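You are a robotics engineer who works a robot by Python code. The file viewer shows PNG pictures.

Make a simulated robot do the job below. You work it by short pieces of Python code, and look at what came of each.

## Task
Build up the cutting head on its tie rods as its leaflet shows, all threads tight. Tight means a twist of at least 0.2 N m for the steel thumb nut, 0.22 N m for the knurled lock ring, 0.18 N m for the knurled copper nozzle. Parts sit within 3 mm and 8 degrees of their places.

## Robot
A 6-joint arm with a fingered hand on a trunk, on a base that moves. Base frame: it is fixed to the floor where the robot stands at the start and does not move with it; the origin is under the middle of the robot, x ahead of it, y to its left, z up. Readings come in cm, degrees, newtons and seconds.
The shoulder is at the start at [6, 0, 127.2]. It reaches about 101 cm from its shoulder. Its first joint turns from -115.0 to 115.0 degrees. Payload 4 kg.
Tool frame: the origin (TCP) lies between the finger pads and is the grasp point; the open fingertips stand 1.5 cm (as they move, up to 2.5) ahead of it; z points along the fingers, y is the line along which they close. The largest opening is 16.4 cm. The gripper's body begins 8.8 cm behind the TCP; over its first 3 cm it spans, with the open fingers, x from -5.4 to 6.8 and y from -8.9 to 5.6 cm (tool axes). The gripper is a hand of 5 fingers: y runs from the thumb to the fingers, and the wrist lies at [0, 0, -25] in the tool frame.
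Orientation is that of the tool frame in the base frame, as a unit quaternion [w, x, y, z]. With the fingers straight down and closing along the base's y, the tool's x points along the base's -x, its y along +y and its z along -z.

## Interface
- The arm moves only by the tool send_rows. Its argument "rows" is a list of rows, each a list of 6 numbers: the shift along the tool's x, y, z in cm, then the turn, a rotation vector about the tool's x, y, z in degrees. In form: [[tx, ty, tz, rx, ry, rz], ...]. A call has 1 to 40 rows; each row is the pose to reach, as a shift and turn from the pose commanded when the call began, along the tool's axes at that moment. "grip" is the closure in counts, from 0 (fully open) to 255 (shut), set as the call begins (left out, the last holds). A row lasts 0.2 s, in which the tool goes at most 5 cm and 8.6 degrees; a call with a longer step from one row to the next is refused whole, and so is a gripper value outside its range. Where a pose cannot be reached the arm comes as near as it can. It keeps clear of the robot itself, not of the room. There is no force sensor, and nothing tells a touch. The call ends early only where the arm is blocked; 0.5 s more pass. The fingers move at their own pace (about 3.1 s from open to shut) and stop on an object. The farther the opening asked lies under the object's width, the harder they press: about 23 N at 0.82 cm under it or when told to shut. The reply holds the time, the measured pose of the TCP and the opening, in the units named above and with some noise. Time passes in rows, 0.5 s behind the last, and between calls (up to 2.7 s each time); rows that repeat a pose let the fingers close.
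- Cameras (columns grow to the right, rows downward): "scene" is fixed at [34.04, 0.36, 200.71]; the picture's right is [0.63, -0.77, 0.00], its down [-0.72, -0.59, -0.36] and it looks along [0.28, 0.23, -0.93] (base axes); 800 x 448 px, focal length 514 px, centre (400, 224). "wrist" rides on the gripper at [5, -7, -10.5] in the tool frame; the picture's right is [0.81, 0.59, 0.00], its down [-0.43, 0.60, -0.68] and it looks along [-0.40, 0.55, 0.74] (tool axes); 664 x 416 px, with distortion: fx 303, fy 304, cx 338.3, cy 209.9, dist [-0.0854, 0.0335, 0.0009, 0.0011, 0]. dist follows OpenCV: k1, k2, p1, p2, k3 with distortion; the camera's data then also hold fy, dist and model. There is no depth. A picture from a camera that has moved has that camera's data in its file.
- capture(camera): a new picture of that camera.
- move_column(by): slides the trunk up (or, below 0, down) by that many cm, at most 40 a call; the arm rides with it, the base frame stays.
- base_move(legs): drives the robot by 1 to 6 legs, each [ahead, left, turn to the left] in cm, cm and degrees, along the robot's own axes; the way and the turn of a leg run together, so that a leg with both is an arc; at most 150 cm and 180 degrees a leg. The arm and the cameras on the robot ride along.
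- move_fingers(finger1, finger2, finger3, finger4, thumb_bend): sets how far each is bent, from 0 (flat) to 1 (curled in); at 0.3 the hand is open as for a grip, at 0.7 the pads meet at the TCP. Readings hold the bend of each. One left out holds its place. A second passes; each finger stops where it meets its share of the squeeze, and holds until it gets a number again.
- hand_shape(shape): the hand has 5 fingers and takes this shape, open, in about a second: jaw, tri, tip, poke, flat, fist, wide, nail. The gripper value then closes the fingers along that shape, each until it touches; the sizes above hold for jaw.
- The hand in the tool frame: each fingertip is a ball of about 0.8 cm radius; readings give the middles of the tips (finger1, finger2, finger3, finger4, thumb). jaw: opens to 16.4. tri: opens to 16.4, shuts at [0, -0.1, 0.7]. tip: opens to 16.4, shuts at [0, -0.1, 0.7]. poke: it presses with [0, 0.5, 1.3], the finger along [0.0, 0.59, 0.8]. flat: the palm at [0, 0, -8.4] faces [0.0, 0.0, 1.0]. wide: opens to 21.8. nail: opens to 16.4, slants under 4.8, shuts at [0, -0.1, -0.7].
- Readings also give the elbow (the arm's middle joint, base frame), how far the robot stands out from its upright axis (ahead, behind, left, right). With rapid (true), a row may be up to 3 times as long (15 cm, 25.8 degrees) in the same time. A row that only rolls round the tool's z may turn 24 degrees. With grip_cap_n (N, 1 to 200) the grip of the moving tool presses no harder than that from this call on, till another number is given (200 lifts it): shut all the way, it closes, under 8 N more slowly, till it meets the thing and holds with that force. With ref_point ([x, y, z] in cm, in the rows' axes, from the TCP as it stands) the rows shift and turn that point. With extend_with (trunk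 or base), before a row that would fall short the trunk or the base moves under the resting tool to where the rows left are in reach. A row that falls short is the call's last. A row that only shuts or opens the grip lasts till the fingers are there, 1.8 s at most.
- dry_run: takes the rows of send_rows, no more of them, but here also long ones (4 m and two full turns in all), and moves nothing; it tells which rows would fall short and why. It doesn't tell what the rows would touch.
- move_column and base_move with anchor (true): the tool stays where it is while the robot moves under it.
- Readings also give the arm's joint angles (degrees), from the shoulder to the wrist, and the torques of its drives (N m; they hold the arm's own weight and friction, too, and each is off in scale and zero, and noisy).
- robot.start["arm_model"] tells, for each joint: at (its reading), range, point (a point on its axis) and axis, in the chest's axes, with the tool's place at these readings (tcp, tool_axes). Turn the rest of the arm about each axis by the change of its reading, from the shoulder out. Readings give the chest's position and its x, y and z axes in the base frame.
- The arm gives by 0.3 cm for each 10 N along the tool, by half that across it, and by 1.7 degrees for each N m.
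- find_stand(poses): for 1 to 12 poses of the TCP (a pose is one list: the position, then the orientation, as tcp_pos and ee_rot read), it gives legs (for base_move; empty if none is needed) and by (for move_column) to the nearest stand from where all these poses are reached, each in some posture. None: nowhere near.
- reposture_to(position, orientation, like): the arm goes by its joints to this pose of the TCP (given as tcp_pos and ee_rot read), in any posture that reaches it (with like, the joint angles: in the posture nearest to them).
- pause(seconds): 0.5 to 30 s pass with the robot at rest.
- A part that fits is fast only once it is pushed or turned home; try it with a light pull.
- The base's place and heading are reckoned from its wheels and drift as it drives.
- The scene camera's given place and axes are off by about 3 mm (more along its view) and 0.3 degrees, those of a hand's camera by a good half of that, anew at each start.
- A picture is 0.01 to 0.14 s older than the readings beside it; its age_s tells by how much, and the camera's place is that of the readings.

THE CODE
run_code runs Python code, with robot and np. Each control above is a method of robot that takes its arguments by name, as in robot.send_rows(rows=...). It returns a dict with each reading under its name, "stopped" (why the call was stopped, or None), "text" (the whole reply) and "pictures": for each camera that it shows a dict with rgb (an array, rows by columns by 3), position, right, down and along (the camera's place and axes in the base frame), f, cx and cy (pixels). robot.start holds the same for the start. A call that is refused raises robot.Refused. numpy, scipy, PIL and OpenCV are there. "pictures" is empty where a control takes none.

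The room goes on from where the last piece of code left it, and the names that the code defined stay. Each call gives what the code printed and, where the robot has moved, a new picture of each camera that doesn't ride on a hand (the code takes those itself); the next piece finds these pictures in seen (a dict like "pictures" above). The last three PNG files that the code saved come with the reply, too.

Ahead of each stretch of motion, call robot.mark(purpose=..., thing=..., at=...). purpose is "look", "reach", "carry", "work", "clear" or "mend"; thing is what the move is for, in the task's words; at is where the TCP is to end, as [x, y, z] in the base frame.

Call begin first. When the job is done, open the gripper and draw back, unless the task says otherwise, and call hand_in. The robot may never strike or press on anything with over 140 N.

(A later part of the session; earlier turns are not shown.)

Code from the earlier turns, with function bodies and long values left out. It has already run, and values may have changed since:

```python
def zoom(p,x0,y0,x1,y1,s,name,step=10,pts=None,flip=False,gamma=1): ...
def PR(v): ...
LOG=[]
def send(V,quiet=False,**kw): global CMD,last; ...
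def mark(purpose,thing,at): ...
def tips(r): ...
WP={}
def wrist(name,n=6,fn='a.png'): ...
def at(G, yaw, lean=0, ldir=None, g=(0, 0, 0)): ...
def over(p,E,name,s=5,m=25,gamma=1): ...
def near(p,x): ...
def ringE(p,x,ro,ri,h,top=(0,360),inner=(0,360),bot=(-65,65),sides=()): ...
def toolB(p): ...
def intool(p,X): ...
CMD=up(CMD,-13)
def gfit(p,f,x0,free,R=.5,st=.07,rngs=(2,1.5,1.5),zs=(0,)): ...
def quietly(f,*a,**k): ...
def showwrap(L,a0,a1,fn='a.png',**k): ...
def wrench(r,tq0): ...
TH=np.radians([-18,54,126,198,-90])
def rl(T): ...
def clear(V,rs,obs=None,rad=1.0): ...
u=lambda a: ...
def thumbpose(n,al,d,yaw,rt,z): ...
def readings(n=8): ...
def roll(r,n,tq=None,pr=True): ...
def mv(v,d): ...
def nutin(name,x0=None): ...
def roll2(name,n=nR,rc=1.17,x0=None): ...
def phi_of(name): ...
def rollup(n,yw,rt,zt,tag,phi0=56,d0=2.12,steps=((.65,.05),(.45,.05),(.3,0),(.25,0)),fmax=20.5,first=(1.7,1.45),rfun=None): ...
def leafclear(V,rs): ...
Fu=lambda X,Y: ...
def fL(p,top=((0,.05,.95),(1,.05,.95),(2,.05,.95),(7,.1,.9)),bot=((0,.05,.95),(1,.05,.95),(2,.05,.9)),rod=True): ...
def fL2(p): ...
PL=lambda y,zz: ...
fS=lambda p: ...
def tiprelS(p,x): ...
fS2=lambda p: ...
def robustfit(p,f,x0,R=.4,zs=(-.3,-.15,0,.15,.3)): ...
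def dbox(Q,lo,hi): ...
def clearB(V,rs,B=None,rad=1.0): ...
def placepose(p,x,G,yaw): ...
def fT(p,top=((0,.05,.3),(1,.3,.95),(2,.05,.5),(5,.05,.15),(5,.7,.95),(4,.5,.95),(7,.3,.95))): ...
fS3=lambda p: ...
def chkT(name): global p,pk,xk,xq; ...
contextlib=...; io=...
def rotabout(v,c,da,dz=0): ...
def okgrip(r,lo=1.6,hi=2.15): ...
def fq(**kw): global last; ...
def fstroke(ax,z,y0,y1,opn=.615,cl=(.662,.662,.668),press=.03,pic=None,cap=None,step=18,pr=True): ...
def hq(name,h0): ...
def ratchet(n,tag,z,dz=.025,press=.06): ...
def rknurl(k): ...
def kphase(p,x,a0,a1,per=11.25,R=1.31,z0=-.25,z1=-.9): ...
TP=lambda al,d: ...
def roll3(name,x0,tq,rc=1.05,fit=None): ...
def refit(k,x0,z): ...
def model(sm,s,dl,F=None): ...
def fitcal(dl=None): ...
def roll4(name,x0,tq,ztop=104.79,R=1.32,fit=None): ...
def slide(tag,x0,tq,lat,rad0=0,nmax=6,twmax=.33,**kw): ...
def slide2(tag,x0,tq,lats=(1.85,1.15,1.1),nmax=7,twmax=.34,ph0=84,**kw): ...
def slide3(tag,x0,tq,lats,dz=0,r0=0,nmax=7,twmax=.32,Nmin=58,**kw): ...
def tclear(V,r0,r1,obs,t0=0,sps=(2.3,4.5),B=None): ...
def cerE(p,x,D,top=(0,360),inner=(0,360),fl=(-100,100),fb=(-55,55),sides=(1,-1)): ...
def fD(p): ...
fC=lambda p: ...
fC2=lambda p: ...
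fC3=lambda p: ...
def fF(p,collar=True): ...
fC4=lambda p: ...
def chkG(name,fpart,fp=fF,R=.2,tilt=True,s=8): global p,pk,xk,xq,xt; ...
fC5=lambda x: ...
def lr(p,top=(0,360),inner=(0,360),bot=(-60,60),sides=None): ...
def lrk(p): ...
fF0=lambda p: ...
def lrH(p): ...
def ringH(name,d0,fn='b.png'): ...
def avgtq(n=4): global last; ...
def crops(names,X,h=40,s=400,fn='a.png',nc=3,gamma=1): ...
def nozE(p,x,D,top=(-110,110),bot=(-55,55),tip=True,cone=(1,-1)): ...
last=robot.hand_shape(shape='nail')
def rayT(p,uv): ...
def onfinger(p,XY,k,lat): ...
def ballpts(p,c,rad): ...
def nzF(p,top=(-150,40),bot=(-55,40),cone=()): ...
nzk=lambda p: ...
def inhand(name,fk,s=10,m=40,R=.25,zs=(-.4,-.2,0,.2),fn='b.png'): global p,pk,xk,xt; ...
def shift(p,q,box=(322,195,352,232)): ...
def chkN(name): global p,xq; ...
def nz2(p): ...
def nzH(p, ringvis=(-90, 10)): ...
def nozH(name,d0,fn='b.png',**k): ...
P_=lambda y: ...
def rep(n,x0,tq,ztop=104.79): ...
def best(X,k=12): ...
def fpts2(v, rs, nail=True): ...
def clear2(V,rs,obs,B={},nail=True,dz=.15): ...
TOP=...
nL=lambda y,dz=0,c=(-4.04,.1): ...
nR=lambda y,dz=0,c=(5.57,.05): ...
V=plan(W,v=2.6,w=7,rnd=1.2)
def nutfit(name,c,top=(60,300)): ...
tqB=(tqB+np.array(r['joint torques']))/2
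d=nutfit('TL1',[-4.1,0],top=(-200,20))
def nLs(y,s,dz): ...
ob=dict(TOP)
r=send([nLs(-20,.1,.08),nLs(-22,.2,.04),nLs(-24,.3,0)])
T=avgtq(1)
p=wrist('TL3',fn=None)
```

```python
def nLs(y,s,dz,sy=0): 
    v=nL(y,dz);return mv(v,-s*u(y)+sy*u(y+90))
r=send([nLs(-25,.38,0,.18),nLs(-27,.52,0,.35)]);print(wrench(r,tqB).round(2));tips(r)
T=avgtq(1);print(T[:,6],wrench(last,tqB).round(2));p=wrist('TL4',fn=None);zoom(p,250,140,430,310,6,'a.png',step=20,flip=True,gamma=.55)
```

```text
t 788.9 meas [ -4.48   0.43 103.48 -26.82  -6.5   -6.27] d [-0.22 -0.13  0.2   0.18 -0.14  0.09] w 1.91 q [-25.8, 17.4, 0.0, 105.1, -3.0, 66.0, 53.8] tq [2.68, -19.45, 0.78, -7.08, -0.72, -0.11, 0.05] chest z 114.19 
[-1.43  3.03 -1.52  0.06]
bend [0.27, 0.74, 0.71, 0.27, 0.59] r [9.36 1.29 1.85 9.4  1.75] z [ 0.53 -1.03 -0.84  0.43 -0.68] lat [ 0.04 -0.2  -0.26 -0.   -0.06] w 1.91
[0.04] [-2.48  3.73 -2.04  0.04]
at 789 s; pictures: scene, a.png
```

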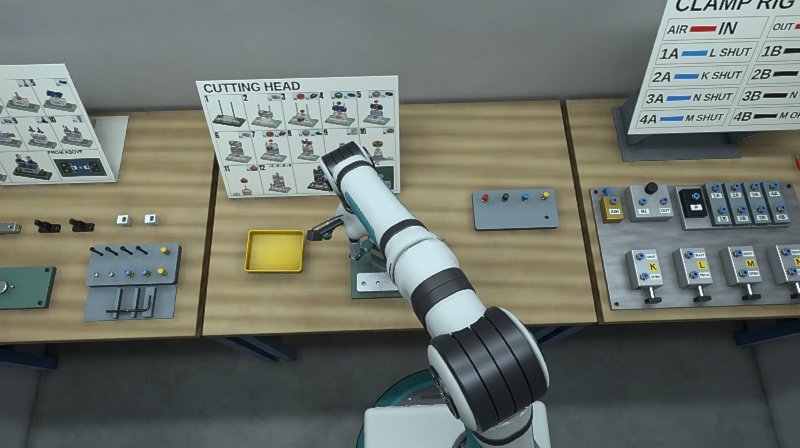

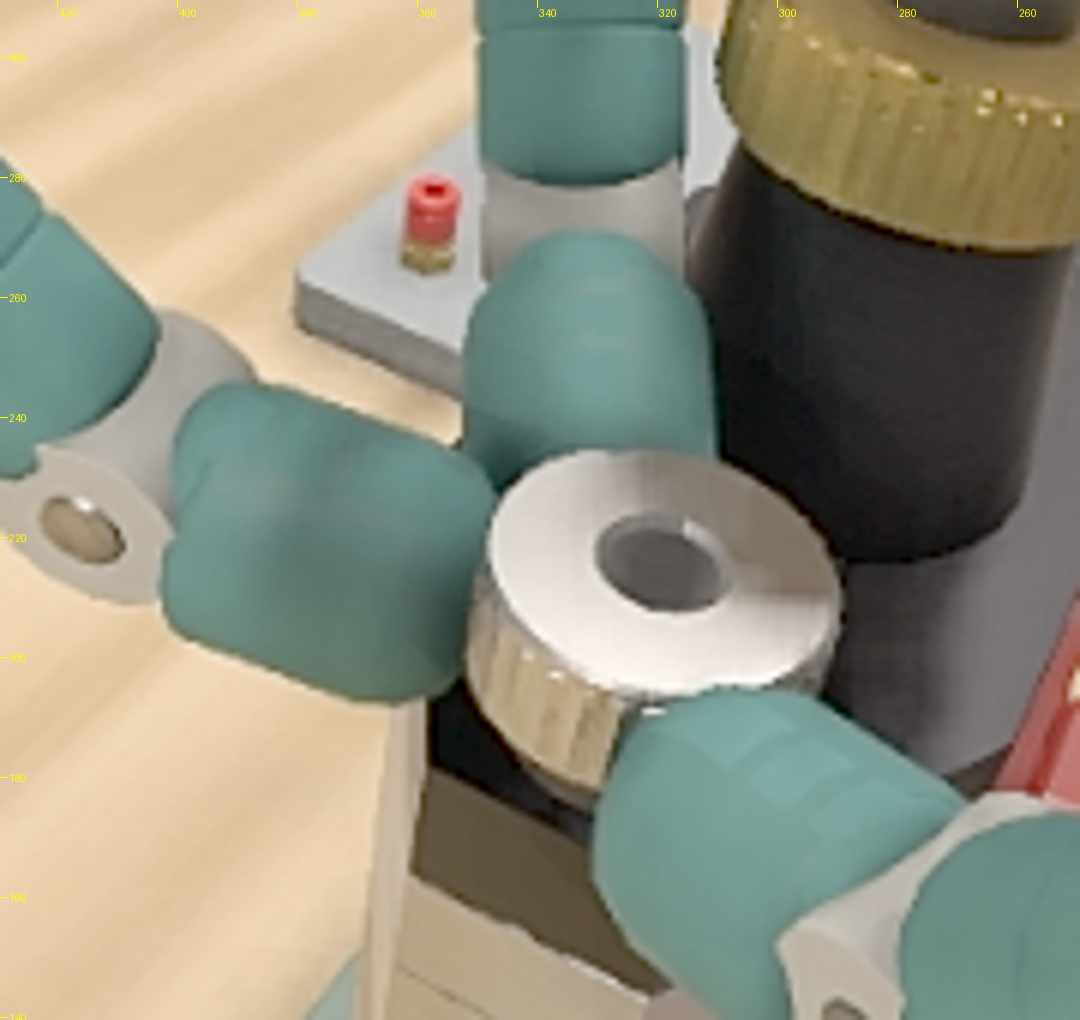

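```python
L=[]
for n,top in [('TL0',(-200,20)),('TL1',(-200,20)),('TL2',(-230,-10)),('TL3',(-230,-10)),('TL4',(-230,-10))]:
    p=WP[n];f=lambda x:ringE(p,x,1.26,.5,1.12,top=top,bot=None)
    x=quietly(gfit,p,f,np.r_[-4.05,0,104.72,0,0,0],[0,1,2],R=.5,zs=(-.15,0,.15));L.append((p,x));a=near(p,x)%360
    print(n,round(a),intool(p,x[:3]).round(2),kphase(p,x,178,212),kphase(p,x,165,205))
showwrap(L,150,260)
```

```text
fit [ -4.11   0.01 104.75   0.     0.     0.  ] med 0.09 in 0.9 sd [0.02 0.02 0.03]
TL0 223 [0.16 0.22 0.25] (np.float64(10.0), np.float64(0.019)) (np.float64(10.3), np.float64(0.014))
fit [ -3.94   0.03 104.66   0.     0.     0.  ] med 0.09 in 0.95 sd [0.02 0.02 0.03]
TL1 222 [-0.14  0.13 -1.16] (np.float64(9.8), np.float64(0.019)) (np.float64(10.1), np.float64(0.014))
fit [ -3.92  -0.1  104.76   0.     0.     0.  ] med 0.09 in 0.98 sd [0.02 0.01 0.02]
TL2 207 [-0.18  0.15 -1.14] (np.float64(10.3), np.float64(0.066)) (np.float64(10.3), np.float64(0.019))
fit [ -3.86   0.05 104.62   0.     0.     0.  ] med 0.08 in 0.97 sd [0.03 0.01 0.03]
TL3 200 [-0.29  0.14 -1.1 ] (np.float64(10.0), np.float64(0.086)) (np.float64(9.8), np.float64(0.061))
fit [ -3.88  -0.14 104.79   0.     0.     0.  ] med 0.08 in 0.97 sd [0.03 0.01 0.03]
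TL4 194 [-0.63 -0.12 -1.15] (np.float64(9.3), np.float64(0.157)) (np.float64(9.5), np.float64(0.122))
at 789 s; pictures: a.png
```

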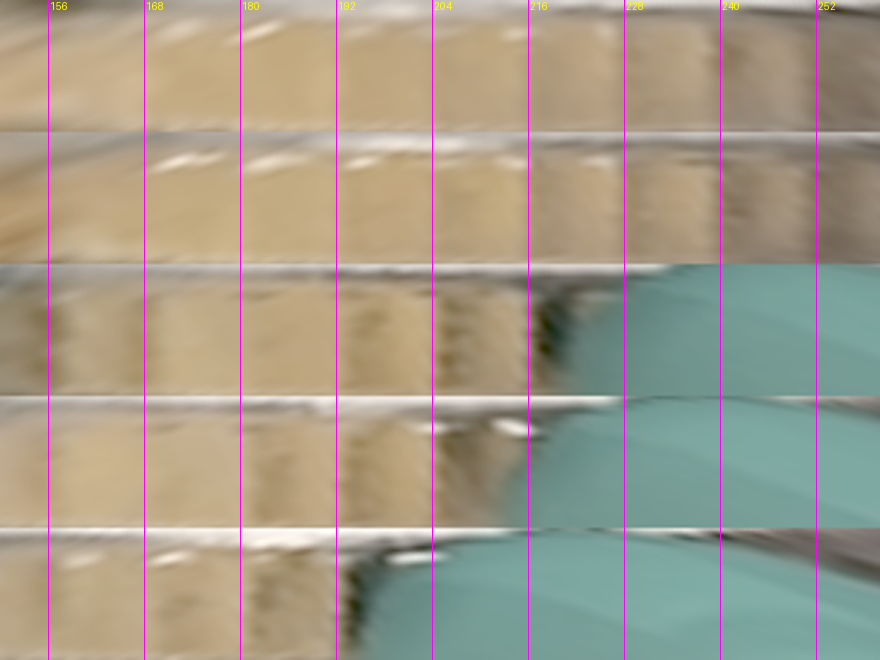

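```python
mark('mend','left steel thumb nut',nL(-4))
cL=np.array([-3.9,.1]);c0=CMD.copy();g=nL(-4,.08,cL)
V=[c0+(g-c0)*t for t in (.03,.08,.3,.55,.8,1)]
r=send(V,grip=198,quiet=True);print(wrench(r,tqB).round(2),r['joint torques']);tips(r)
wrist('TL5',fn=None);d=nutfit('TL5',[-4.0,0],top=(-200,20))
```

```text
[ 0.02  0.28  0.51 -0.01] [1.06, -17.1, 0.9, -6.48, -0.06, 0.03, -0.02]
bend [0.0, 0.66, 0.66, 0.0, 0.55] r [11.76  2.55  2.6  11.71  2.8 ] z [-1.08 -0.88 -0.78 -1.14 -0.74] lat [ 0.02 -0.03 -0.07  0.01  0.05] w 3.7
fit [ -3.86   0.04 104.68   0.     0.     0.  ] med 0.14 in 0.95 sd [0.01 0.01 0.02]
grip centre [ -3.91  -0.03 104.24] nut top - grip centre [0.05 0.07 0.44]
at 792 s; pictures: scene, b.png
```

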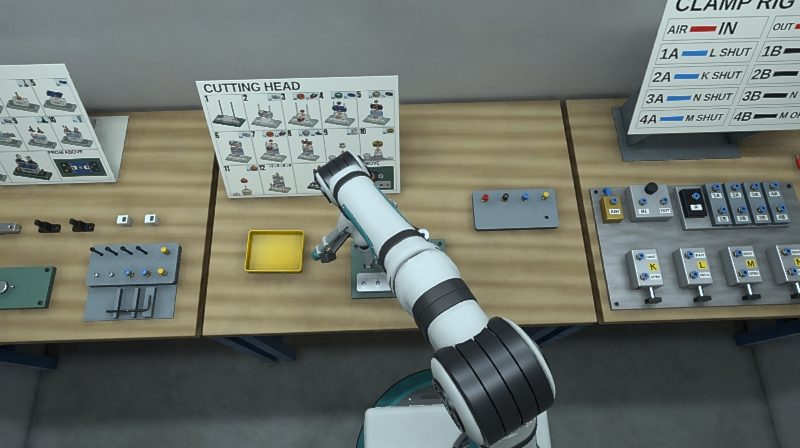

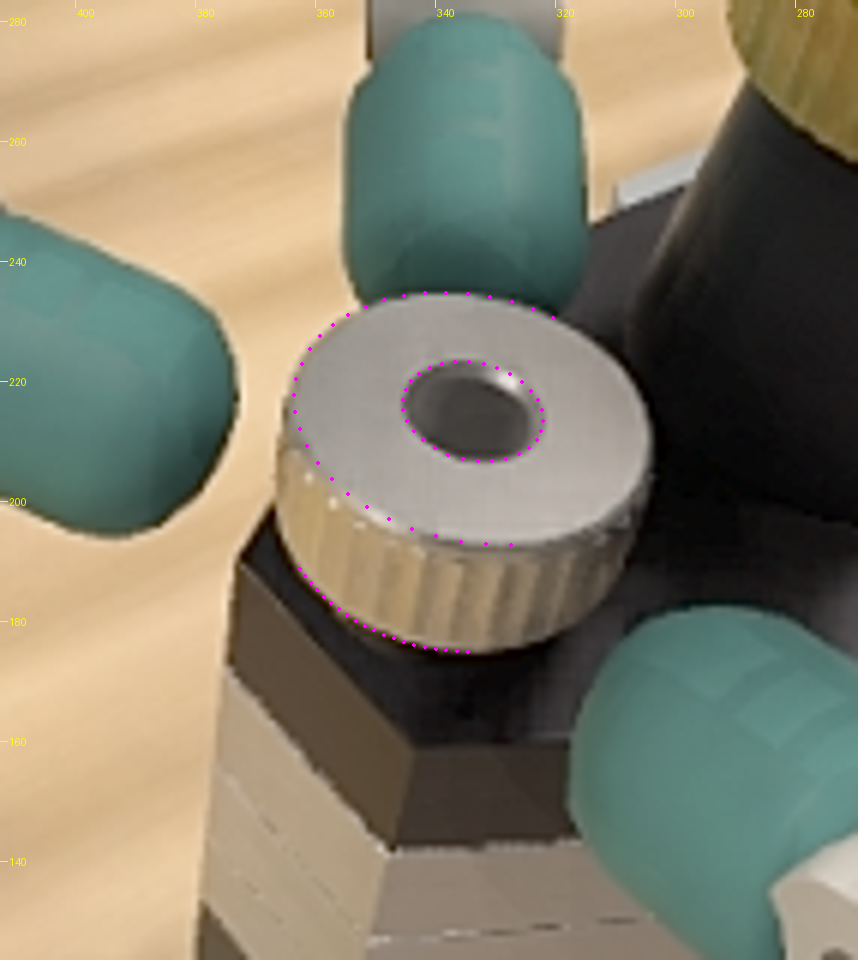

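```python
cL=np.array([-3.84,.14]);mark('work','left steel thumb nut',nL(-18))
r=send([nL(-4-.05*i,.08,cL) for i in range(8)],grip=255,grip_cap_n=200,quiet=True);print(r['clock'],wrench(r,tqB).round(2),r['joint torques']);tips(r)
r=send([nL(y,.08,cL) for y in (-8,-12,-16)],quiet=True);print(r['clock'],wrench(r,tqB).round(2),r['joint torques']);tips(r)
p=wrist('TL6',fn=None);zoom(p,250,140,430,310,6,'a.png',step=20,flip=True,gamma=.55)
```

```text
795.0 [-0.33  2.05 -3.06  0.03] [1.66, -19.42, 0.69, -8.27, -0.29, -0.3, 0.02]
bend [0.17, 0.71, 0.72, 0.27, 0.59] r [10.55  1.76  1.76  9.37  1.81] z [ 0.01 -0.8  -0.68  0.53 -0.76] lat [-0.01  0.07 -0.08 -0.   -0.03] w 2.08
796.0 [-0.65 -0.1  -3.22  0.01] [1.1, -18.97, 0.83, -7.56, -0.1, 0.22, 0.0]
bend [0.17, 0.71, 0.72, 0.27, 0.59] r [10.55  1.77  1.78  9.37  1.81] z [ 0.01 -0.8  -0.8   0.53 -0.76] lat [-0.01  0.12  0.17 -0.   -0.03] w 2.02
at 796 s; pictures: scene, a.png
```

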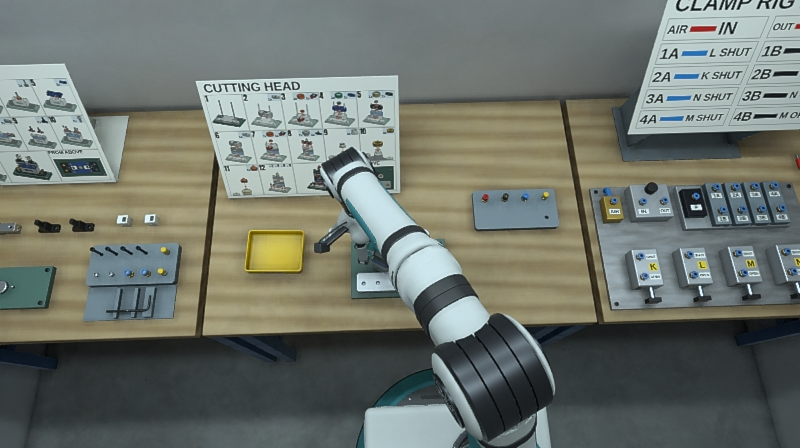

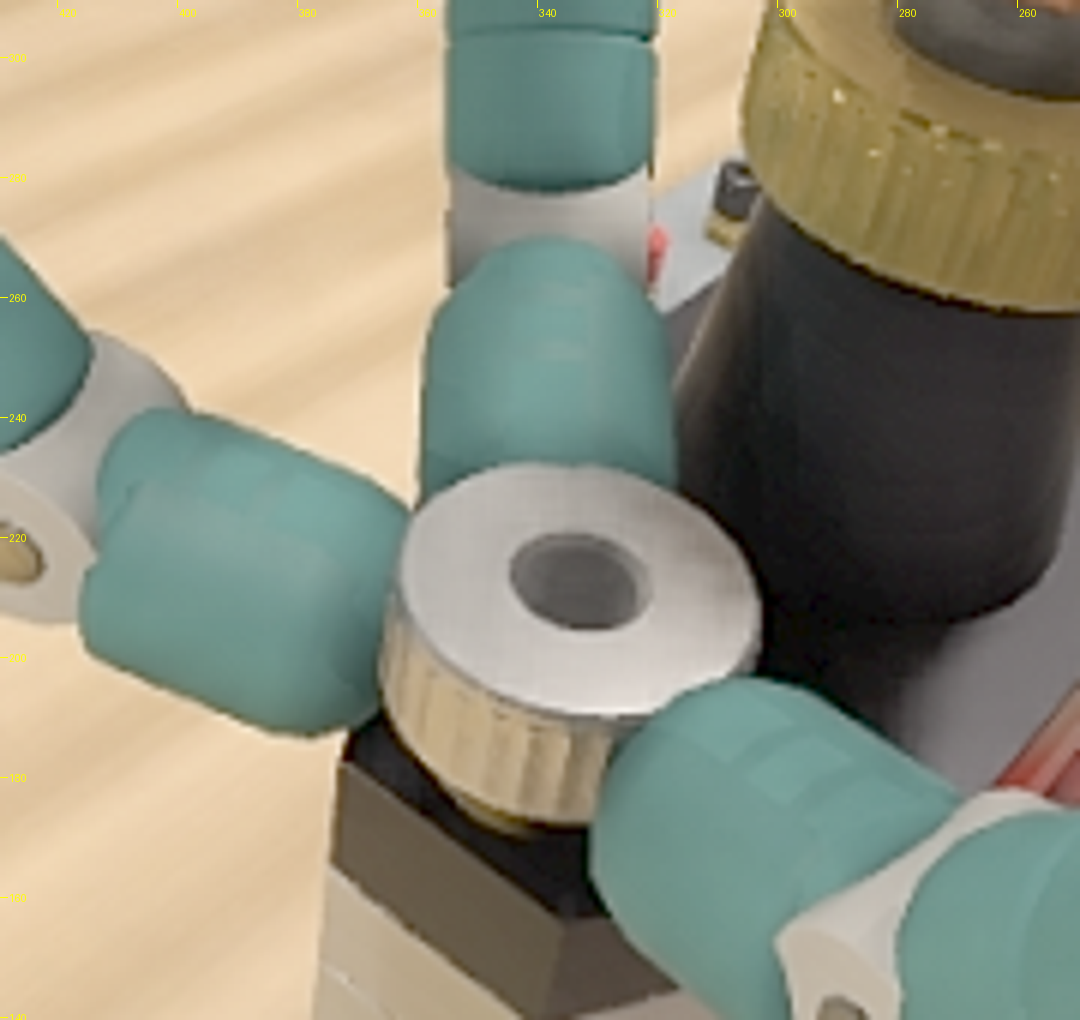

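```python
r=send([nL(y,.03,cL) for y in (-19,-21.5)],quiet=True);print(r['clock'],wrench(r,tqB).round(2),r['joint torques']);tips(r)
p=wrist('TL7',fn=None);zoom(p,250,140,430,310,6,'a.png',step=20,flip=True,gamma=.55)
def ph(n,c=(-4.05,0),top=(-230,-10),A=(170,212)):
    p=WP[n];f=lambda x:ringE(p,x,1.26,.5,1.12,top=top,bot=None)
    with contextlib.redirect_stdout(io.StringIO()): x=gfit(p,f,np.r_[c,104.72,0,0,0],[0,1,2],R=.5,zs=(-.15,0,.15))
    print(n,intool(p,x[:3]).round(2),kphase(p,x,*A));return p,x
showwrap([ph(n) for n in ('TL5','TL6','TL7')],150,260,fn='b.png')
```

```text
796.6 [-1.7   0.22 -2.87  0.1 ] [2.01, -19.1, 0.78, -7.18, -0.2, 0.37, 0.08]
bend [0.17, 0.71, 0.72, 0.27, 0.59] r [10.55  1.78  1.75  9.37  1.81] z [ 0.01 -0.74 -0.73  0.53 -0.76] lat [-0.01  0.2   0.27 -0.   -0.03] w 2.01
TL5 [-0.03  0.15 -1.25] (np.float64(10.0), np.float64(0.021))
TL6 [-0.02  0.08 -1.17] (np.float64(10.0), np.float64(0.035))
TL7 [-0.    0.07 -1.17] (np.float64(10.3), np.float64(0.058))
at 797 s; pictures: scene, a.png, b.png
```

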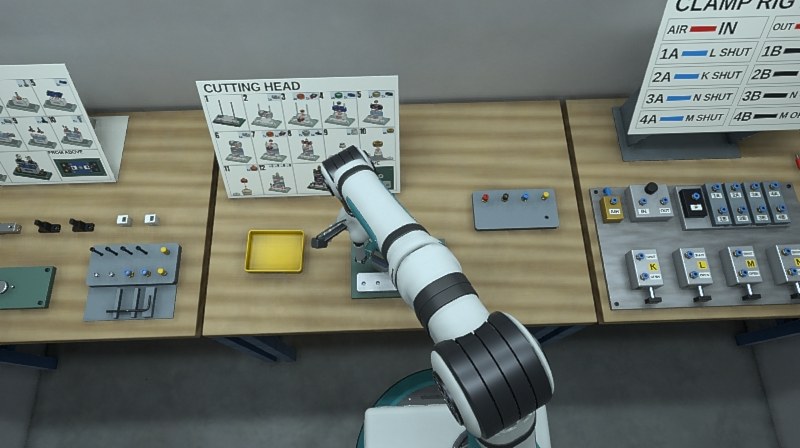

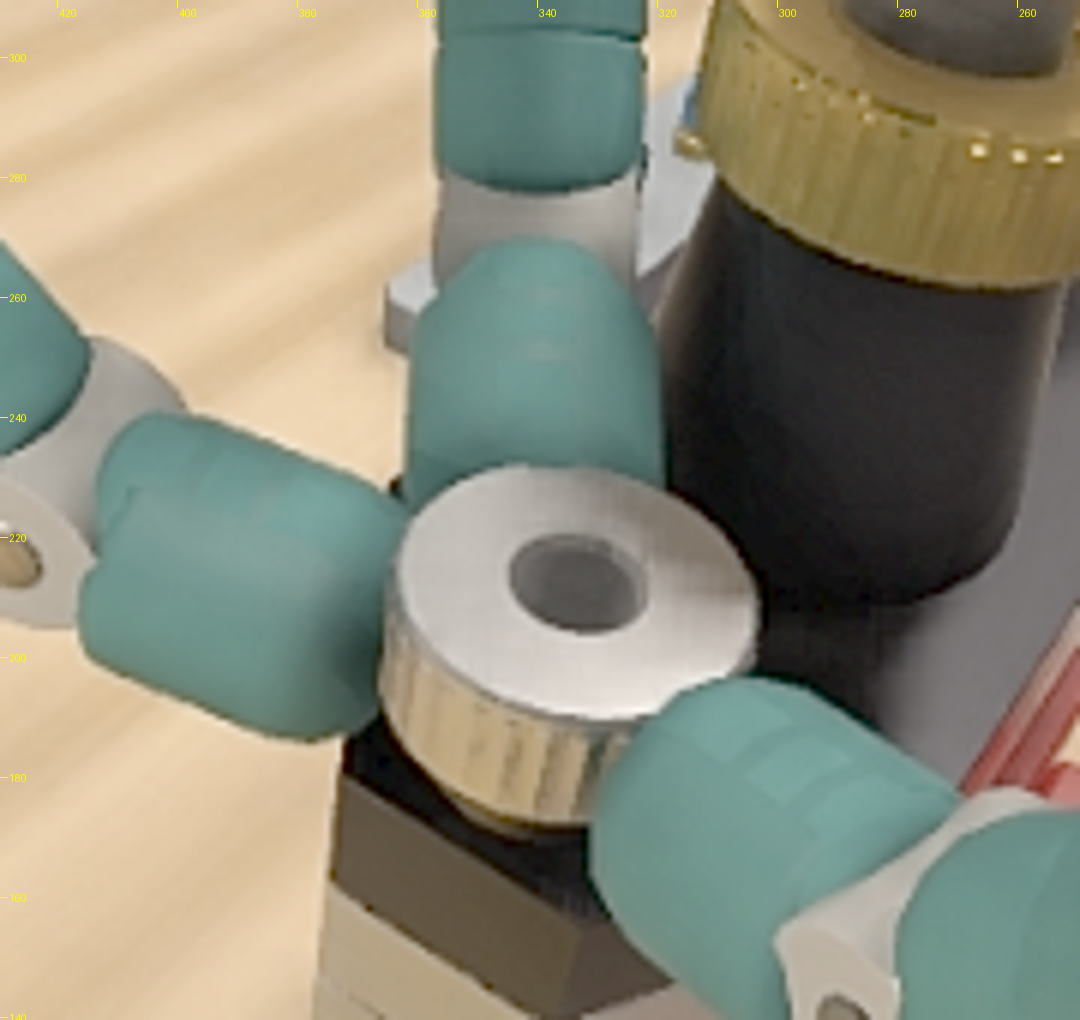

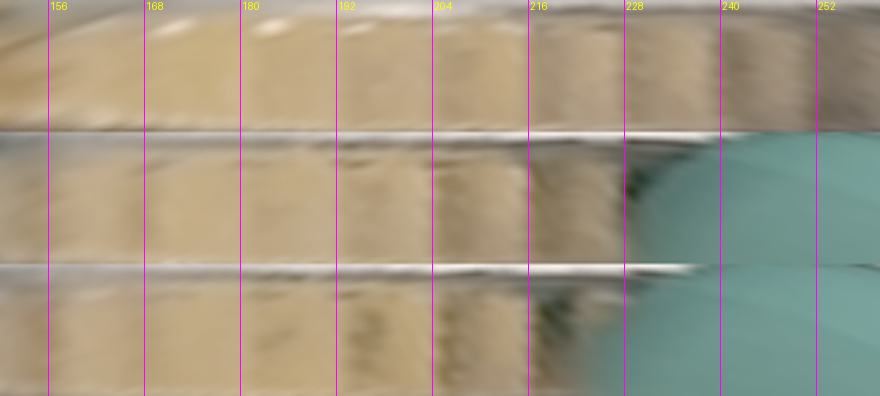

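```python
def fpts2(v,rs,nail=True):
    p,R=PR(v);out=[]
    for th,r in zip(TH,rs):
        e=np.array([np.cos(th),np.sin(th),0.]);P=lambda a,z:e*a+[0,0,z]
        if r>11: pts=[P(11.8,-1),P(10.4,-2.7),P(8.2,-5.7),P(4.6,-9.6)]
        elif r>10: pts=[P(10.5,0),P(9.5,-1.9),P(7.6,-5.2),P(4.6,-9.6)]
        elif r>8: pts=[P(r,.5),P(8.9,-1.6),P(7.5,-5.1),P(4.6,-9.6)]
        elif nail: pts=[P(r,-.75),P(r+2.05,-1.25),P(r+3.8,-4.2),P(4.6,-9.6)]
        else: pts=[P(r,.65),P(r+1.5,-.9),P(4.1+.62*r,-4.05),P(4.6,-9.6)]
        S=np.r_[np.linspace(pts[0],pts[1],6),np.linspace(pts[1],pts[2],8),np.linspace(pts[2],pts[3],12)];out.append(S@R.T+p)
    return np.array(out)
ob=dict(TOP);ob['nutR']=(np.array([5.57,0]),1.32,1.32,102.8,104.75)
for tl in (9,12):
  nLt=lambda y,dz=0,c=cL:at([c[0],c[1],104.07+dz],y,tl,y-108,g=(0,0,-.8))
  for y in (18,12,6,0,-6,-21):
    print(tl,y,[{k:v[3] for k,v in clear2(nLt(y,.05),[r_,1.8,1.8,r_,1.8],ob).items() if k in('knurl','tipc','nutR')} for r_ in (11.8,10.5,9.4)],clear2(nLt(y,.05),[9.4,1.8,1.8,9.4,1.8],{k:ob[k] for k in('cone','ring')})['cone'][2])
p=WP['TL7'];zoom(p,0,0,664,416,2,'a.png',step=40,flip=True,gamma=.7)
```

```text
9 18 [{'knurl': 0.5, 'tipc': 0.2, 'nutR': 0.8}, {'knurl': -0.2, 'tipc': -0.3, 'nutR': -0.6}, {'knurl': -0.3, 'tipc': -0.4, 'nutR': -1.0}] 1.7
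9 12 [{'knurl': 0.5, 'tipc': 0.2, 'nutR': 0.9}, {'knurl': -0.2, 'tipc': -0.3, 'nutR': -0.6}, {'knurl': -0.3, 'tipc': -0.4, 'nutR': -1.0}] 1.6
9 6 [{'knurl': 0.6, 'tipc': 0.4, 'nutR': 1.3}, {'knurl': -0.1, 'tipc': -0.1, 'nutR': -0.0}, {'knurl': -0.2, 'tipc': -0.1, 'nutR': -0.5}] 1.4
9 0 [{'knurl': 0.8, 'tipc': 0.7, 'nutR': 2.0}, {'knurl': 0.1, 'tipc': 0.2, 'nutR': 0.9}, {'knurl': 0.0, 'tipc': 0.2, 'nutR': 0.5}] 1.2
9 -6 [{'knurl': 1.0, 'tipc': 1.0, 'nutR': 2.8}, {'knurl': 0.4, 'tipc': 0.6, 'nutR': 1.8}, {'knurl': 0.3, 'tipc': 0.5, 'nutR': 1.5}] 0.9
9 -21 [{'knurl': 1.9, 'tipc': 2.0, 'nutR': 4.9}, {'knurl': 1.4, 'tipc': 1.6, 'nutR': 4.2}, {'knurl': 1.3, 'tipc': 1.5, 'nutR': 3.8}] 0.1
12 18 [{'knurl': 0.6, 'tipc': 0.2, 'nutR': 1.3}, {'knurl': -0.2, 'tipc': -0.3, 'nutR': -0.0}, {'knurl': -0.3, 'tipc': -0.4, 'nutR': -0.8}] 1.8
12 12 [{'knurl': 0.6, 'tipc': 0.2, 'nutR': 1.4}, {'knurl': -0.2, 'tipc': -0.3, 'nutR': -0.0}, {'knurl': -0.3, 'tipc': -0.4, 'nutR': -0.8}] 1.6
12 6 [{'knurl': 0.7, 'tipc': 0.4, 'nutR': 1.7}, {'knurl': -0.1, 'tipc': -0.1, 'nutR': 0.3}, {'knurl': -0.2, 'tipc': -0.2, 'nutR': -0.4}] 1.4
12 0 [{'knurl': 0.9, 'tipc': 0.7, 'nutR': 2.3}, {'knurl': 0.1, 'tipc': 0.2, 'nutR': 1.1}, {'knurl': 0.0, 'tipc': 0.1, 'nutR': 0.5}] 1.2
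12 -6 [{'knurl': 1.1, 'tipc': 1.0, 'nutR': 3.0}, {'knurl': 0.4, 'tipc': 0.6, 'nutR': 2.0}, {'knurl': 0.3, 'tipc': 0.5, 'nutR': 1.5}] 0.9
12 -21 [{'knurl': 1.9, 'tipc': 2.0, 'nutR': 5.1}, {'knurl': 1.4, 'tipc': 1.5, 'nutR': 4.3}, {'knurl': 1.3, 'tipc': 1.5, 'nutR': 3.9}] 0.2
at 797 s; pictures: a.png
```

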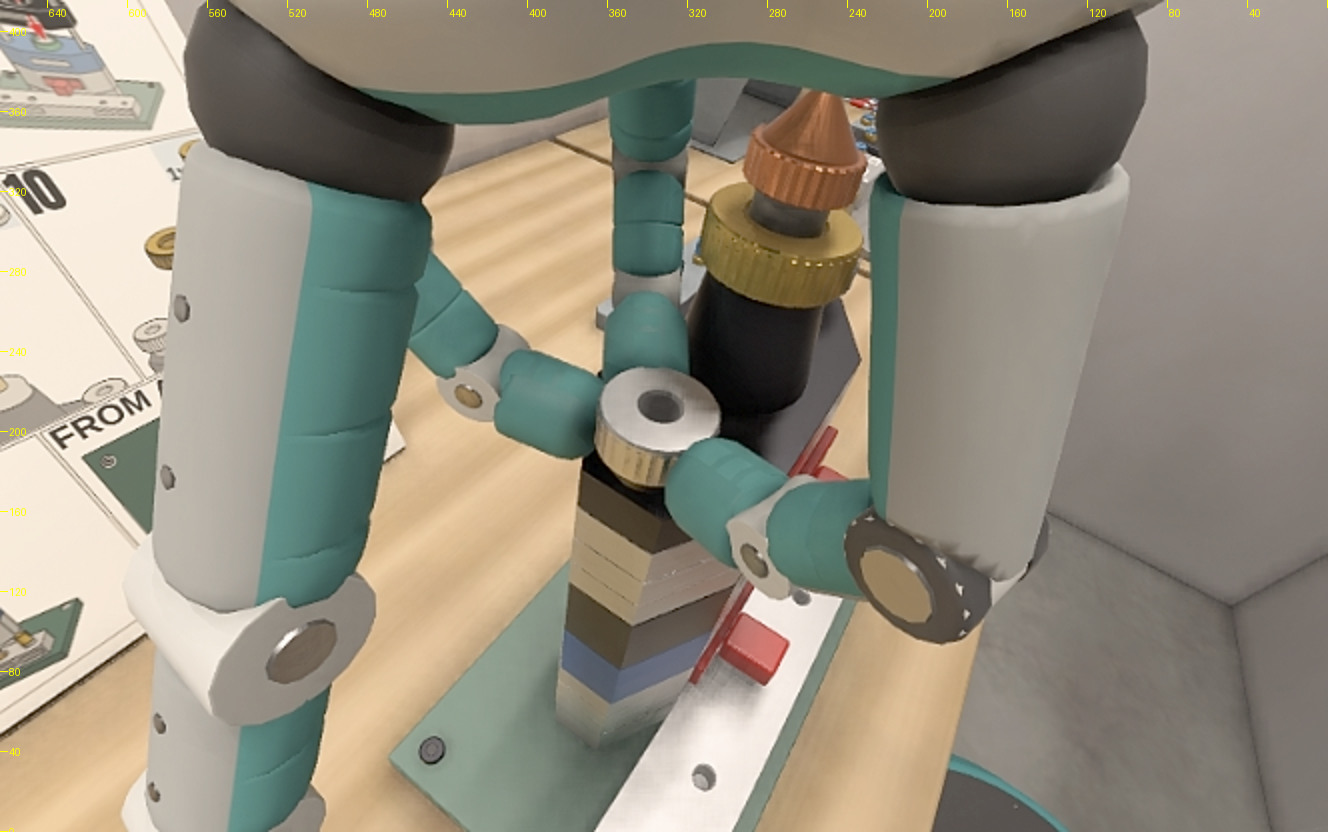

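```python
def nLs(y,s,dz,sy=0): return mv(nL(y,dz,cL),-s*u(y)+sy*u(y+90))
r=send([nLs(-23.5,.1,0),nLs(-25.5,.22,0)],quiet=True);print(r['clock'],wrench(r,tqB).round(2),r['joint torques']);tips(r)
p=wrist('TL8',fn=None);zoom(p,250,140,430,310,6,'a.png',step=20,flip=True,gamma=.55);ph('TL8');
```

```text
797.5 [ 2.26  0.54 -2.46  0.15] [0.96, -19.12, 0.83, -8.14, 0.33, -0.45, 0.13]
bend [0.17, 0.72, 0.72, 0.27, 0.59] r [10.55  1.75  1.75  9.37  1.81] z [ 0.01 -0.88 -0.73  0.53 -0.76] lat [-0.01  0.11  0.27 -0.   -0.03] w 2.01
TL8 [-0.09  0.04 -1.19] (np.float64(10.0), np.float64(0.06))
at 797 s; pictures: scene, a.png
```

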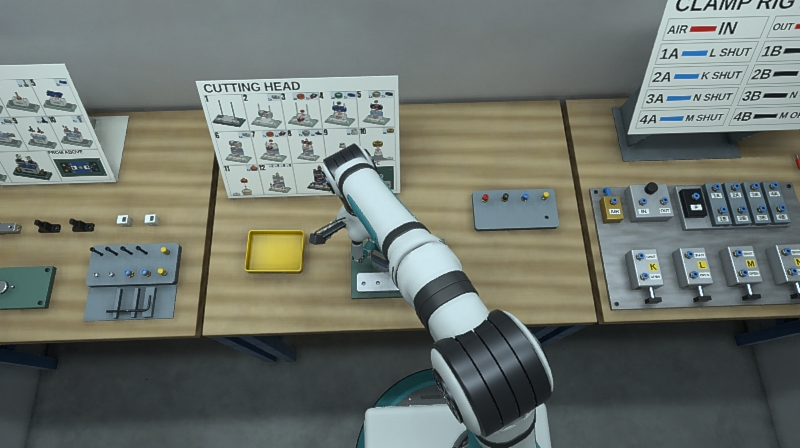

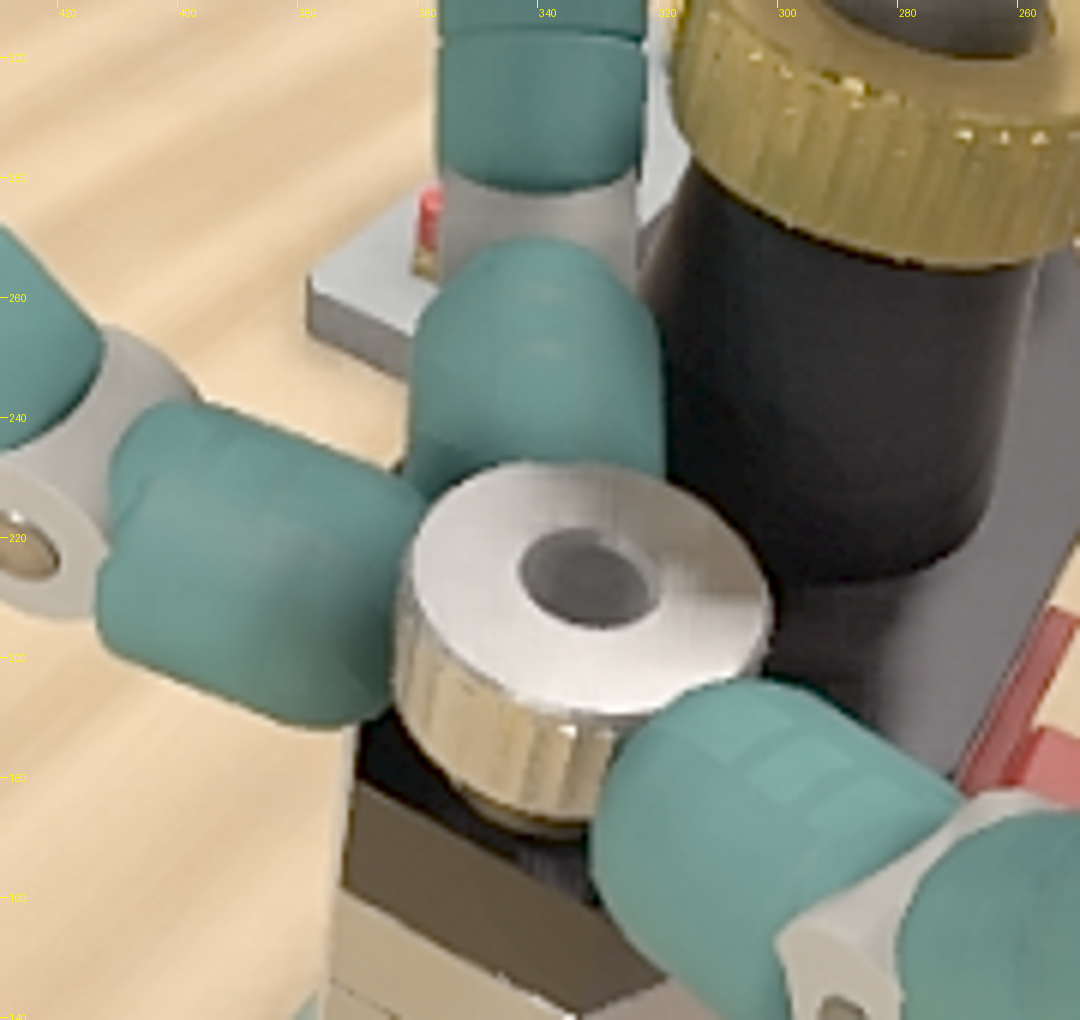

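```python
for c,r in LOG:
    if 375<r['clock']<448 or 611<r['clock']<631:
        a,l,z=rl(r['fingertips']);print(r['clock'],c[:4].round(2),r['shape'],r['bend'],'r',a[[1,2,4]],'l',l[[1,2,4]],'J7',r['joint torques'][6])
```

```text
375.1 [  5.57   0.02 104.72 -54.  ] tri [0.24, 0.68, 0.66, 0.17, 0.65] r [1.4  1.73 1.76] l [-0.28 -0.59  0.02] J7 0.16
377.0 [  5.57   0.02 104.74  18.  ] tri [0.0, 0.61, 0.61, 0.08, 0.61] r [2.58 2.62 2.59] l [-0.1  -0.06  0.02] J7 -0.01
378.5 [  5.57   0.02 104.74  17.5 ] tri [0.12, 0.66, 0.65, 0.13, 0.65] r [1.75 1.89 1.7 ] l [-0.04 -0.   -0.01] J7 -0.09
380.2 [  5.57   0.02 104.74  -6.  ] tri [0.26, 0.66, 0.65, 0.27, 0.65] r [1.63 1.92 1.7 ] l [-0.13 -0.35 -0.01] J7 0.11
381.3 [  5.57   0.02 104.74 -30.  ] tri [0.27, 0.68, 0.69, 0.27, 0.66] r [1.46 1.24 1.29] l [ 0.08  1.18 -0.03] J7 0.09
383.7 [  5.57   0.02 104.55  18.  ] tri [0.0, 0.61, 0.61, 0.0, 0.61] r [2.65 2.63 2.67] l [0.04 0.09 0.07] J7 0.02
385.2 [  5.57   0.02 104.55  17.5 ] tri [0.12, 0.65, 0.65, 0.12, 0.65] r [1.79 1.93 1.64] l [-0.1  -0.18 -0.02] J7 0.02
386.1 [  5.57   0.02 104.55 -22.  ] tri [0.24, 0.69, 0.66, 0.26, 0.66] r [1.36 1.68 1.58] l [-0.49 -0.28 -0.03] J7 0.0
387.3 [  5.57   0.02 104.55 -27.  ] tri [0.26, 0.68, 0.66, 0.27, 0.65] r [1.39 1.68 1.51] l [-0.1  -0.28 -0.04] J7 0.17
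389.0 [  5.93   0.73 104.55 -27.  ] fingers [0.27, 0.61, 0.6, 0.27, 0.65] r [2.87 2.87 2.09] l [ 0.02 -0.35  0.08] J7 -0.03
389.8 [  6.05   0.66 104.55 -37.  ] fingers [0.27, 0.6, 0.6, 0.27, 0.65] r [2.83 2.87 2.09] l [-0.07 -0.11  0.08] J7 -0.06
390.5 [  6.47   1.22 104.55 -37.  ] fingers [0.27, 0.6, 0.6, 0.27, 0.64] r [2.78 2.87 2.5 ] l [-0.1  -0.11  0.07] J7 0.03
391.3 [  6.89   1.78 104.55 -37.  ] fingers [0.27, 0.6, 0.6, 0.27, 0.63] r [2.78 2.76 3.05] l [-0.1  -0.03 -0.03] J7 0.08
392.0 [  6.89   1.78 104.95 -37.  ] fingers [0.27, 0.6, 0.6, 0.27, 0.63] r [2.78 2.76 3.05] l [-0.1  -0.03 -0.03] J7 0.03
392.6 [  6.81   1.87 104.95 -43.  ] fingers [0.27, 0.6, 0.6, 0.27, 0.63] r [2.78 2.76 3.05] l [-0.1  -0.03 -0.03] J7 0.24
393.4 [  6.82   2.61 104.95 -43.  ] fingers [0.27, 0.6, 0.6, 0.27, 0.62] r [2.78 2.76 3.26] l [-0.1  -0.03 -0.01] J7 -0.13
395.1 [  5.57   0.02 104.8  -25.  ] tri [0.0, 0.61, 0.61, 0.08, 0.62] r [2.65 2.53 2.07] l [-0.01  0.04  0.03] J7 -0.04
396.7 [  5.57   0.02 106.9    0.  ] tri [0.0, 0.61, 0.61, 0.08, 0.61] r [2.65 2.53 2.46] l [-0.01  0.04  0.01] J7 0.02
398.4 [  5.57   0.02 106.9   18.  ] tri [0.0, 0.68, 0.68, 0.0, 0.7] r [1.02 0.99 0.54] l [0.   0.06 0.01] J7 0.01
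400.1 [  5.57   0.02 105.3   18.  ] tri [0.26, 0.69, 0.7, 0.21, 0.7] r [0.54 0.6  0.35] l [-0.23  0.27 -0.03] J7 -0.07
401.2 [  5.57   0.02 105.3    3.  ] tri [0.27, 0.68, 0.7, 0.27, 0.7] r [0.53 0.6  0.35] l [-0.24  0.27 -0.03] J7 0.07
402.0 [  5.57   0.02 105.3   -5.  ] tri [0.27, 0.69, 0.7, 0.27, 0.7] r [0.55 0.6  0.35] l [-0.37  0.27 -0.03] J7 0.04
402.6 [  5.65   0.46 105.3   -5.  ] tri [0.27, 0.69, 0.7, 0.27, 0.7] r [0.49 0.61 0.35] l [-0.59  0.15 -0.03] J7 0.01
403.4 [  5.73   0.91 105.3   -5.  ] tri [0.27, 0.7, 0.7, 0.27, 0.7] r [0.49 0.63 0.58] l [-0.77  0.14 -0.  ] J7 0.03
404.3 [  5.27   0.05 105.3   -5.  ] tri [0.27, 0.69, 0.7, 0.27, 0.7] r [0.53 0.7  0.43] l [-0.38  0.15 -0.05] J7 -0.02
405.1 [  5.27   0.05 105.3  -10.5 ] tri [0.27, 0.69, 0.7, 0.27, 0.7] r [0.53 0.7  0.43] l [-0.38  0.15 -0.05] J7 -0.05
406.8 [  5.57   0.02 107.1   21.  ] tri [0.27, 0.68, 0.7, 0.27, 0.7] r [0.66 0.84 0.31] l [-0.35  0.02 -0.04] J7 0.02
409.9 [  5.57   0.02 106.6   21.  ] fingers [0.61, 0.6, 0.61, 0.61, 0.61] r [2.68 2.69 2.68] l [-0.03  0.06 -0.01] J7 0.0
411.1 [  5.57   0.02 104.75  21.  ] fingers [0.61, 0.61, 0.61, 0.61, 0.61] r [2.62 2.69 2.68] l [ 0.02  0.06 -0.01] J7 -0.07
413.1 [  5.57   0.02 104.75  18.  ] fingers [0.65, 0.62, 0.63, 0.66, 0.69] r [1.99 1.8  0.97] l [-0.44  0.37  0.01] J7 -0.06
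413.8 [  5.57   0.02 104.75  15.  ] fingers [0.67, 0.62, 0.65, 0.68, 0.69] r [1.91 1.28 0.88] l [-0.9   0.73 -0.02] J7 0.07
414.6 [  5.57   0.02 104.75  12.  ] fingers [0.66, 0.65, 0.68, 0.68, 0.7] r [1.36 0.81 0.8 ] l [-1.25  1.08  0.04] J7 0.02
417.8 [  8.88   4.32 104.8  -10.  ] fingers [0.61, 0.61, 0.61, 0.61, 0.47] r [2.64 2.66 5.48] l [-0.02 -0.03 -0.02] J7 -0.07
419.2 [  7.46   4.79 104.8  -10.  ] fingers [0.61, 0.61, 0.61, 0.61, 0.47] r [2.64 2.66 5.57] l [-0.02 -0.03 -0.04] J7 0.59
420.5 [  6.72   4.85 104.68 -10.  ] fingers [0.61, 0.61, 0.61, 0.61, 0.47] r [2.64 2.66 5.57] l [-0.02 -0.03 -0.04] J7 1.29
421.8 [  5.92   5.35 104.68 -10.  ] fingers [0.61, 0.61, 0.61, 0.61, 0.43] r [2.64 2.66 6.5 ] l [-0.02 -0.03 -0.02] J7 -0.05
422.9 [  6.22   4.05 104.68 -10.  ] fingers [0.61, 0.61, 0.61, 0.61, 0.44] r [2.64 2.66 5.72] l [-0.02 -0.03  0.02] J7 -0.37
425.0 [  6.99   5.2  104.75 -10.  ] fingers [0.61, 0.61, 0.61, 0.61, 0.47] r [2.66 2.54 3.78] l [-0.08 -0.02  0.04] J7 0.98
426.4 [  8.76   3.26 104.75 -10.  ] fingers [0.61, 0.61, 0.61, 0.61, 0.5] r [2.66 2.54 2.98] l [-0.08 -0.02  0.01] J7 0.02
429.2 [  6.94   5.3  104.75 -10.  ] fingers [0.61, 0.61, 0.61, 0.61, 0.45] r [2.66 2.54 6.06] l [-0.08 -0.02 -0.01] J7 0.65
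429.7 [  6.37   5.55 104.75 -10.  ] fingers [0.61, 0.61, 0.61, 0.61, 0.45] r [2.66 2.54 5.99] l [-0.08 -0.02  0.04] J7 1.14
430.4 [  5.95   5.73 104.75 -10.  ] fingers [0.61, 0.61, 0.61, 0.61, 0.44] r [2.66 2.54 6.27] l [-0.08 -0.02 -0.02] J7 1.59
431.1 [  5.61   5.84 104.75 -10.  ] fingers [0.61, 0.61, 0.61, 0.61, 0.44] r [2.66 2.54 6.33] l [-0.08 -0.02 -0.01] J7 -0.49
435.0 [  8.85   3.85 104.75 -10.  ] fingers [0.61, 0.61, 0.61, 0.61, 0.6] r [2.66 2.6  3.65] l [-0.08 -0.07  0.02] J7 0.01
437.5 [  6.64   5.82 104.75 -10.  ] fingers [0.61, 0.61, 0.61, 0.61, 0.44] r [2.66 2.6  6.55] l [-0.08 -0.07 -0.04] J7 1.03
438.2 [  6.01   5.98 104.75 -10.  ] fingers [0.61, 0.61, 0.61, 0.61, 0.44] r [2.66 2.6  6.37] l [-0.08 -0.07  0.02] J7 1.51
438.9 [  5.57   6.1  104.75 -10.  ] fingers [0.61, 0.61, 0.61, 0.61, 0.45] r [2.66 2.6  5.87] l [-0.08 -0.07 -0.02] J7 -0.85
440.5 [  9.29   5.08 104.75 -10.  ] fingers [0.61, 0.61, 0.61, 0.61, 0.46] r [2.66 2.6  5.77] l [-0.08 -0.07  0.01] J7 0.0
442.9 [  7.21   5.34 104.75 -10.  ] fingers [0.61, 0.61, 0.61, 0.61, 0.45] r [2.66 2.6  5.63] l [-0.08 -0.07  0.01] J7 1.08
444.0 [  6.07   5.55 104.75 -10.  ] fingers [0.61, 0.61, 0.61, 0.61, 0.43] r [2.66 2.6  5.74] l [-0.08 -0.07 -0.02] J7 2.33
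444.5 [  5.29   5.74 104.75 -10.  ] fingers [0.61, 0.61, 0.61, 0.61, 0.47] r [2.66 2.59 5.71] l [-0.08  0.08 -0.04] J7 3.12
445.0 [  5.14   5.41 104.75 -10.  ] fingers [0.61, 0.61, 0.61, 0.61, 0.48] r [2.66 2.54 5.71] l [-0.08  0.09 -0.04] J7 3.39
445.6 [  5.08   5.11 104.75 -10.  ] fingers [0.61, 0.61, 0.61, 0.61, 0.49] r [2.66 2.54 5.4 ] l [-0.08  0.09  0.06] J7 3.46
446.2 [  5.03   4.82 104.75 -10.  ] fingers [0.61, 0.61, 0.61, 0.61, 0.5] r [2.66 2.54 5.09] l [-0.08  0.09 -0.03] J7 3.34
447.3 [  9.11   4.6  104.75 -10.  ] fingers [0.61, 0.61, 0.61, 0.61, 0.49] r [2.66 2.54 5.42] l [-0.08  0.09 -0.04] J7 0.0
611.4 [ -4.04   0.06 104.69  54.  ] fingers [0.0, 0.61, 0.61, 0.02, 0.61] r [2.59 2.62 2.66] l [ 0.01  0.03 -0.02] J7 0.0
614.1 [ -4.04   0.06 104.69 -18.  ] fingers [0.0, 0.67, 0.64, 0.02, 0.64] r [1.52 1.77 1.63] l [-0.84 -0.93  0.01] J7 0.1
616.5 [ -4.04   0.06 104.69  54.  ] fingers [0.0, 0.61, 0.61, 0.02, 0.61] r [2.57 2.66 2.56] l [ 0.07  0.04 -0.04] J7 0.03
619.3 [ -4.04   0.06 104.69 -18.  ] fingers [0.0, 0.65, 0.64, 0.02, 0.64] r [1.7  1.78 1.86] l [-0.23  0.34 -0.01] J7 -0.01
622.9 [  1.82   2.14 104.72 -45.  ] fingers [0.0, 0.0, 0.07, 0.02, 0.41] r [11.75 11.58  4.79] l [0.01 0.04 0.05] J7 -0.06
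630.1 [  1.82   2.14 104.72 -45.  ] tri [0.0, 0.47, 0.47, 0.0, 0.46] r [5.57 5.48 5.73] l [-0.02  0.   -0.01] J7 -0.02
at 797 s; pictures: none, as the robot has not moved
```

```python
r=send([CMD+[0,0,0,-.05*i,0,0] for i in range(5)],grip=232,quiet=True);print(r['clock'],wrench(r,tqB).round(2),r['joint torques']);tips(r)
```

```text
798.7 [ 0.99 -0.06 -1.05  0.16] [1.12, -18.24, 0.88, -7.13, 0.26, -0.1, 0.14]
bend [0.17, 0.72, 0.72, 0.27, 0.59] r [10.55  1.63  1.75  9.37  1.85] z [ 0.01 -0.81 -0.84  0.53 -0.79] lat [-0.01  0.08  0.18 -0.    0.  ] w 2.05
at 799 s; pictures: scene
```

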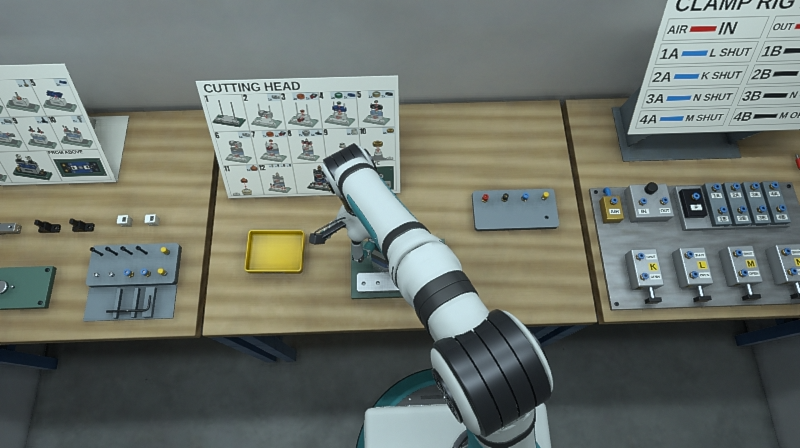

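```python
c0=CMD.copy();mark('mend','left steel thumb nut',nL(24))
V=[c0+[0,0,0,.5,0,0],c0+[0,0,0,1,0,0]]+[nL(y,dz,cL) for y,dz in [(-20,.1),(-15,.25),(-9,.4),(-2,.5),(6,.5),(14,.45),(21,.3),(24,.15)]]
ob=dict(TOP);print(clear2(V[5:],[11.8,2.65,2.65,11.8,2.65],ob))
r=send(V,grip=198,quiet=True);print(wrench(r,tqB).round(2),r['joint torques']);tips(r)
wrist('TL9');d=nutfit('TL9',[-4.0,0],top=(-200,20))
```

```text
{'cone': [9.3, 3.8, 1.1, 3.3, 1.5], 'ring': [8.1, 4.0, 1.3, 1.8, 1.8], 'knurl': [7.8, 5.1, 2.6, 0.6, 3.2], 'tipc': [8.0, 6.3, 3.1, 0.4, 3.7]}
[-0.45  0.45  1.2  -0.02] [1.13, -16.47, 0.79, -6.41, -0.16, 0.01, -0.02]
bend [0.0, 0.66, 0.66, 0.0, 0.55] r [11.93  2.72  2.7  11.82  2.55] z [-1.1  -0.59 -0.73 -1.02 -0.73] lat [-0.01  0.06  0.03  0.01 -0.04] w 3.73
fit [ -3.95  -0.07 104.84   0.     0.     0.  ] med 0.09 in 0.95 sd [0.01 0.02 0.02]
grip centre [ -3.89  -0.06 104.58] nut top - grip centre [-0.06 -0.01  0.26]
at 801 s; pictures: scene, a.png, b.png
```

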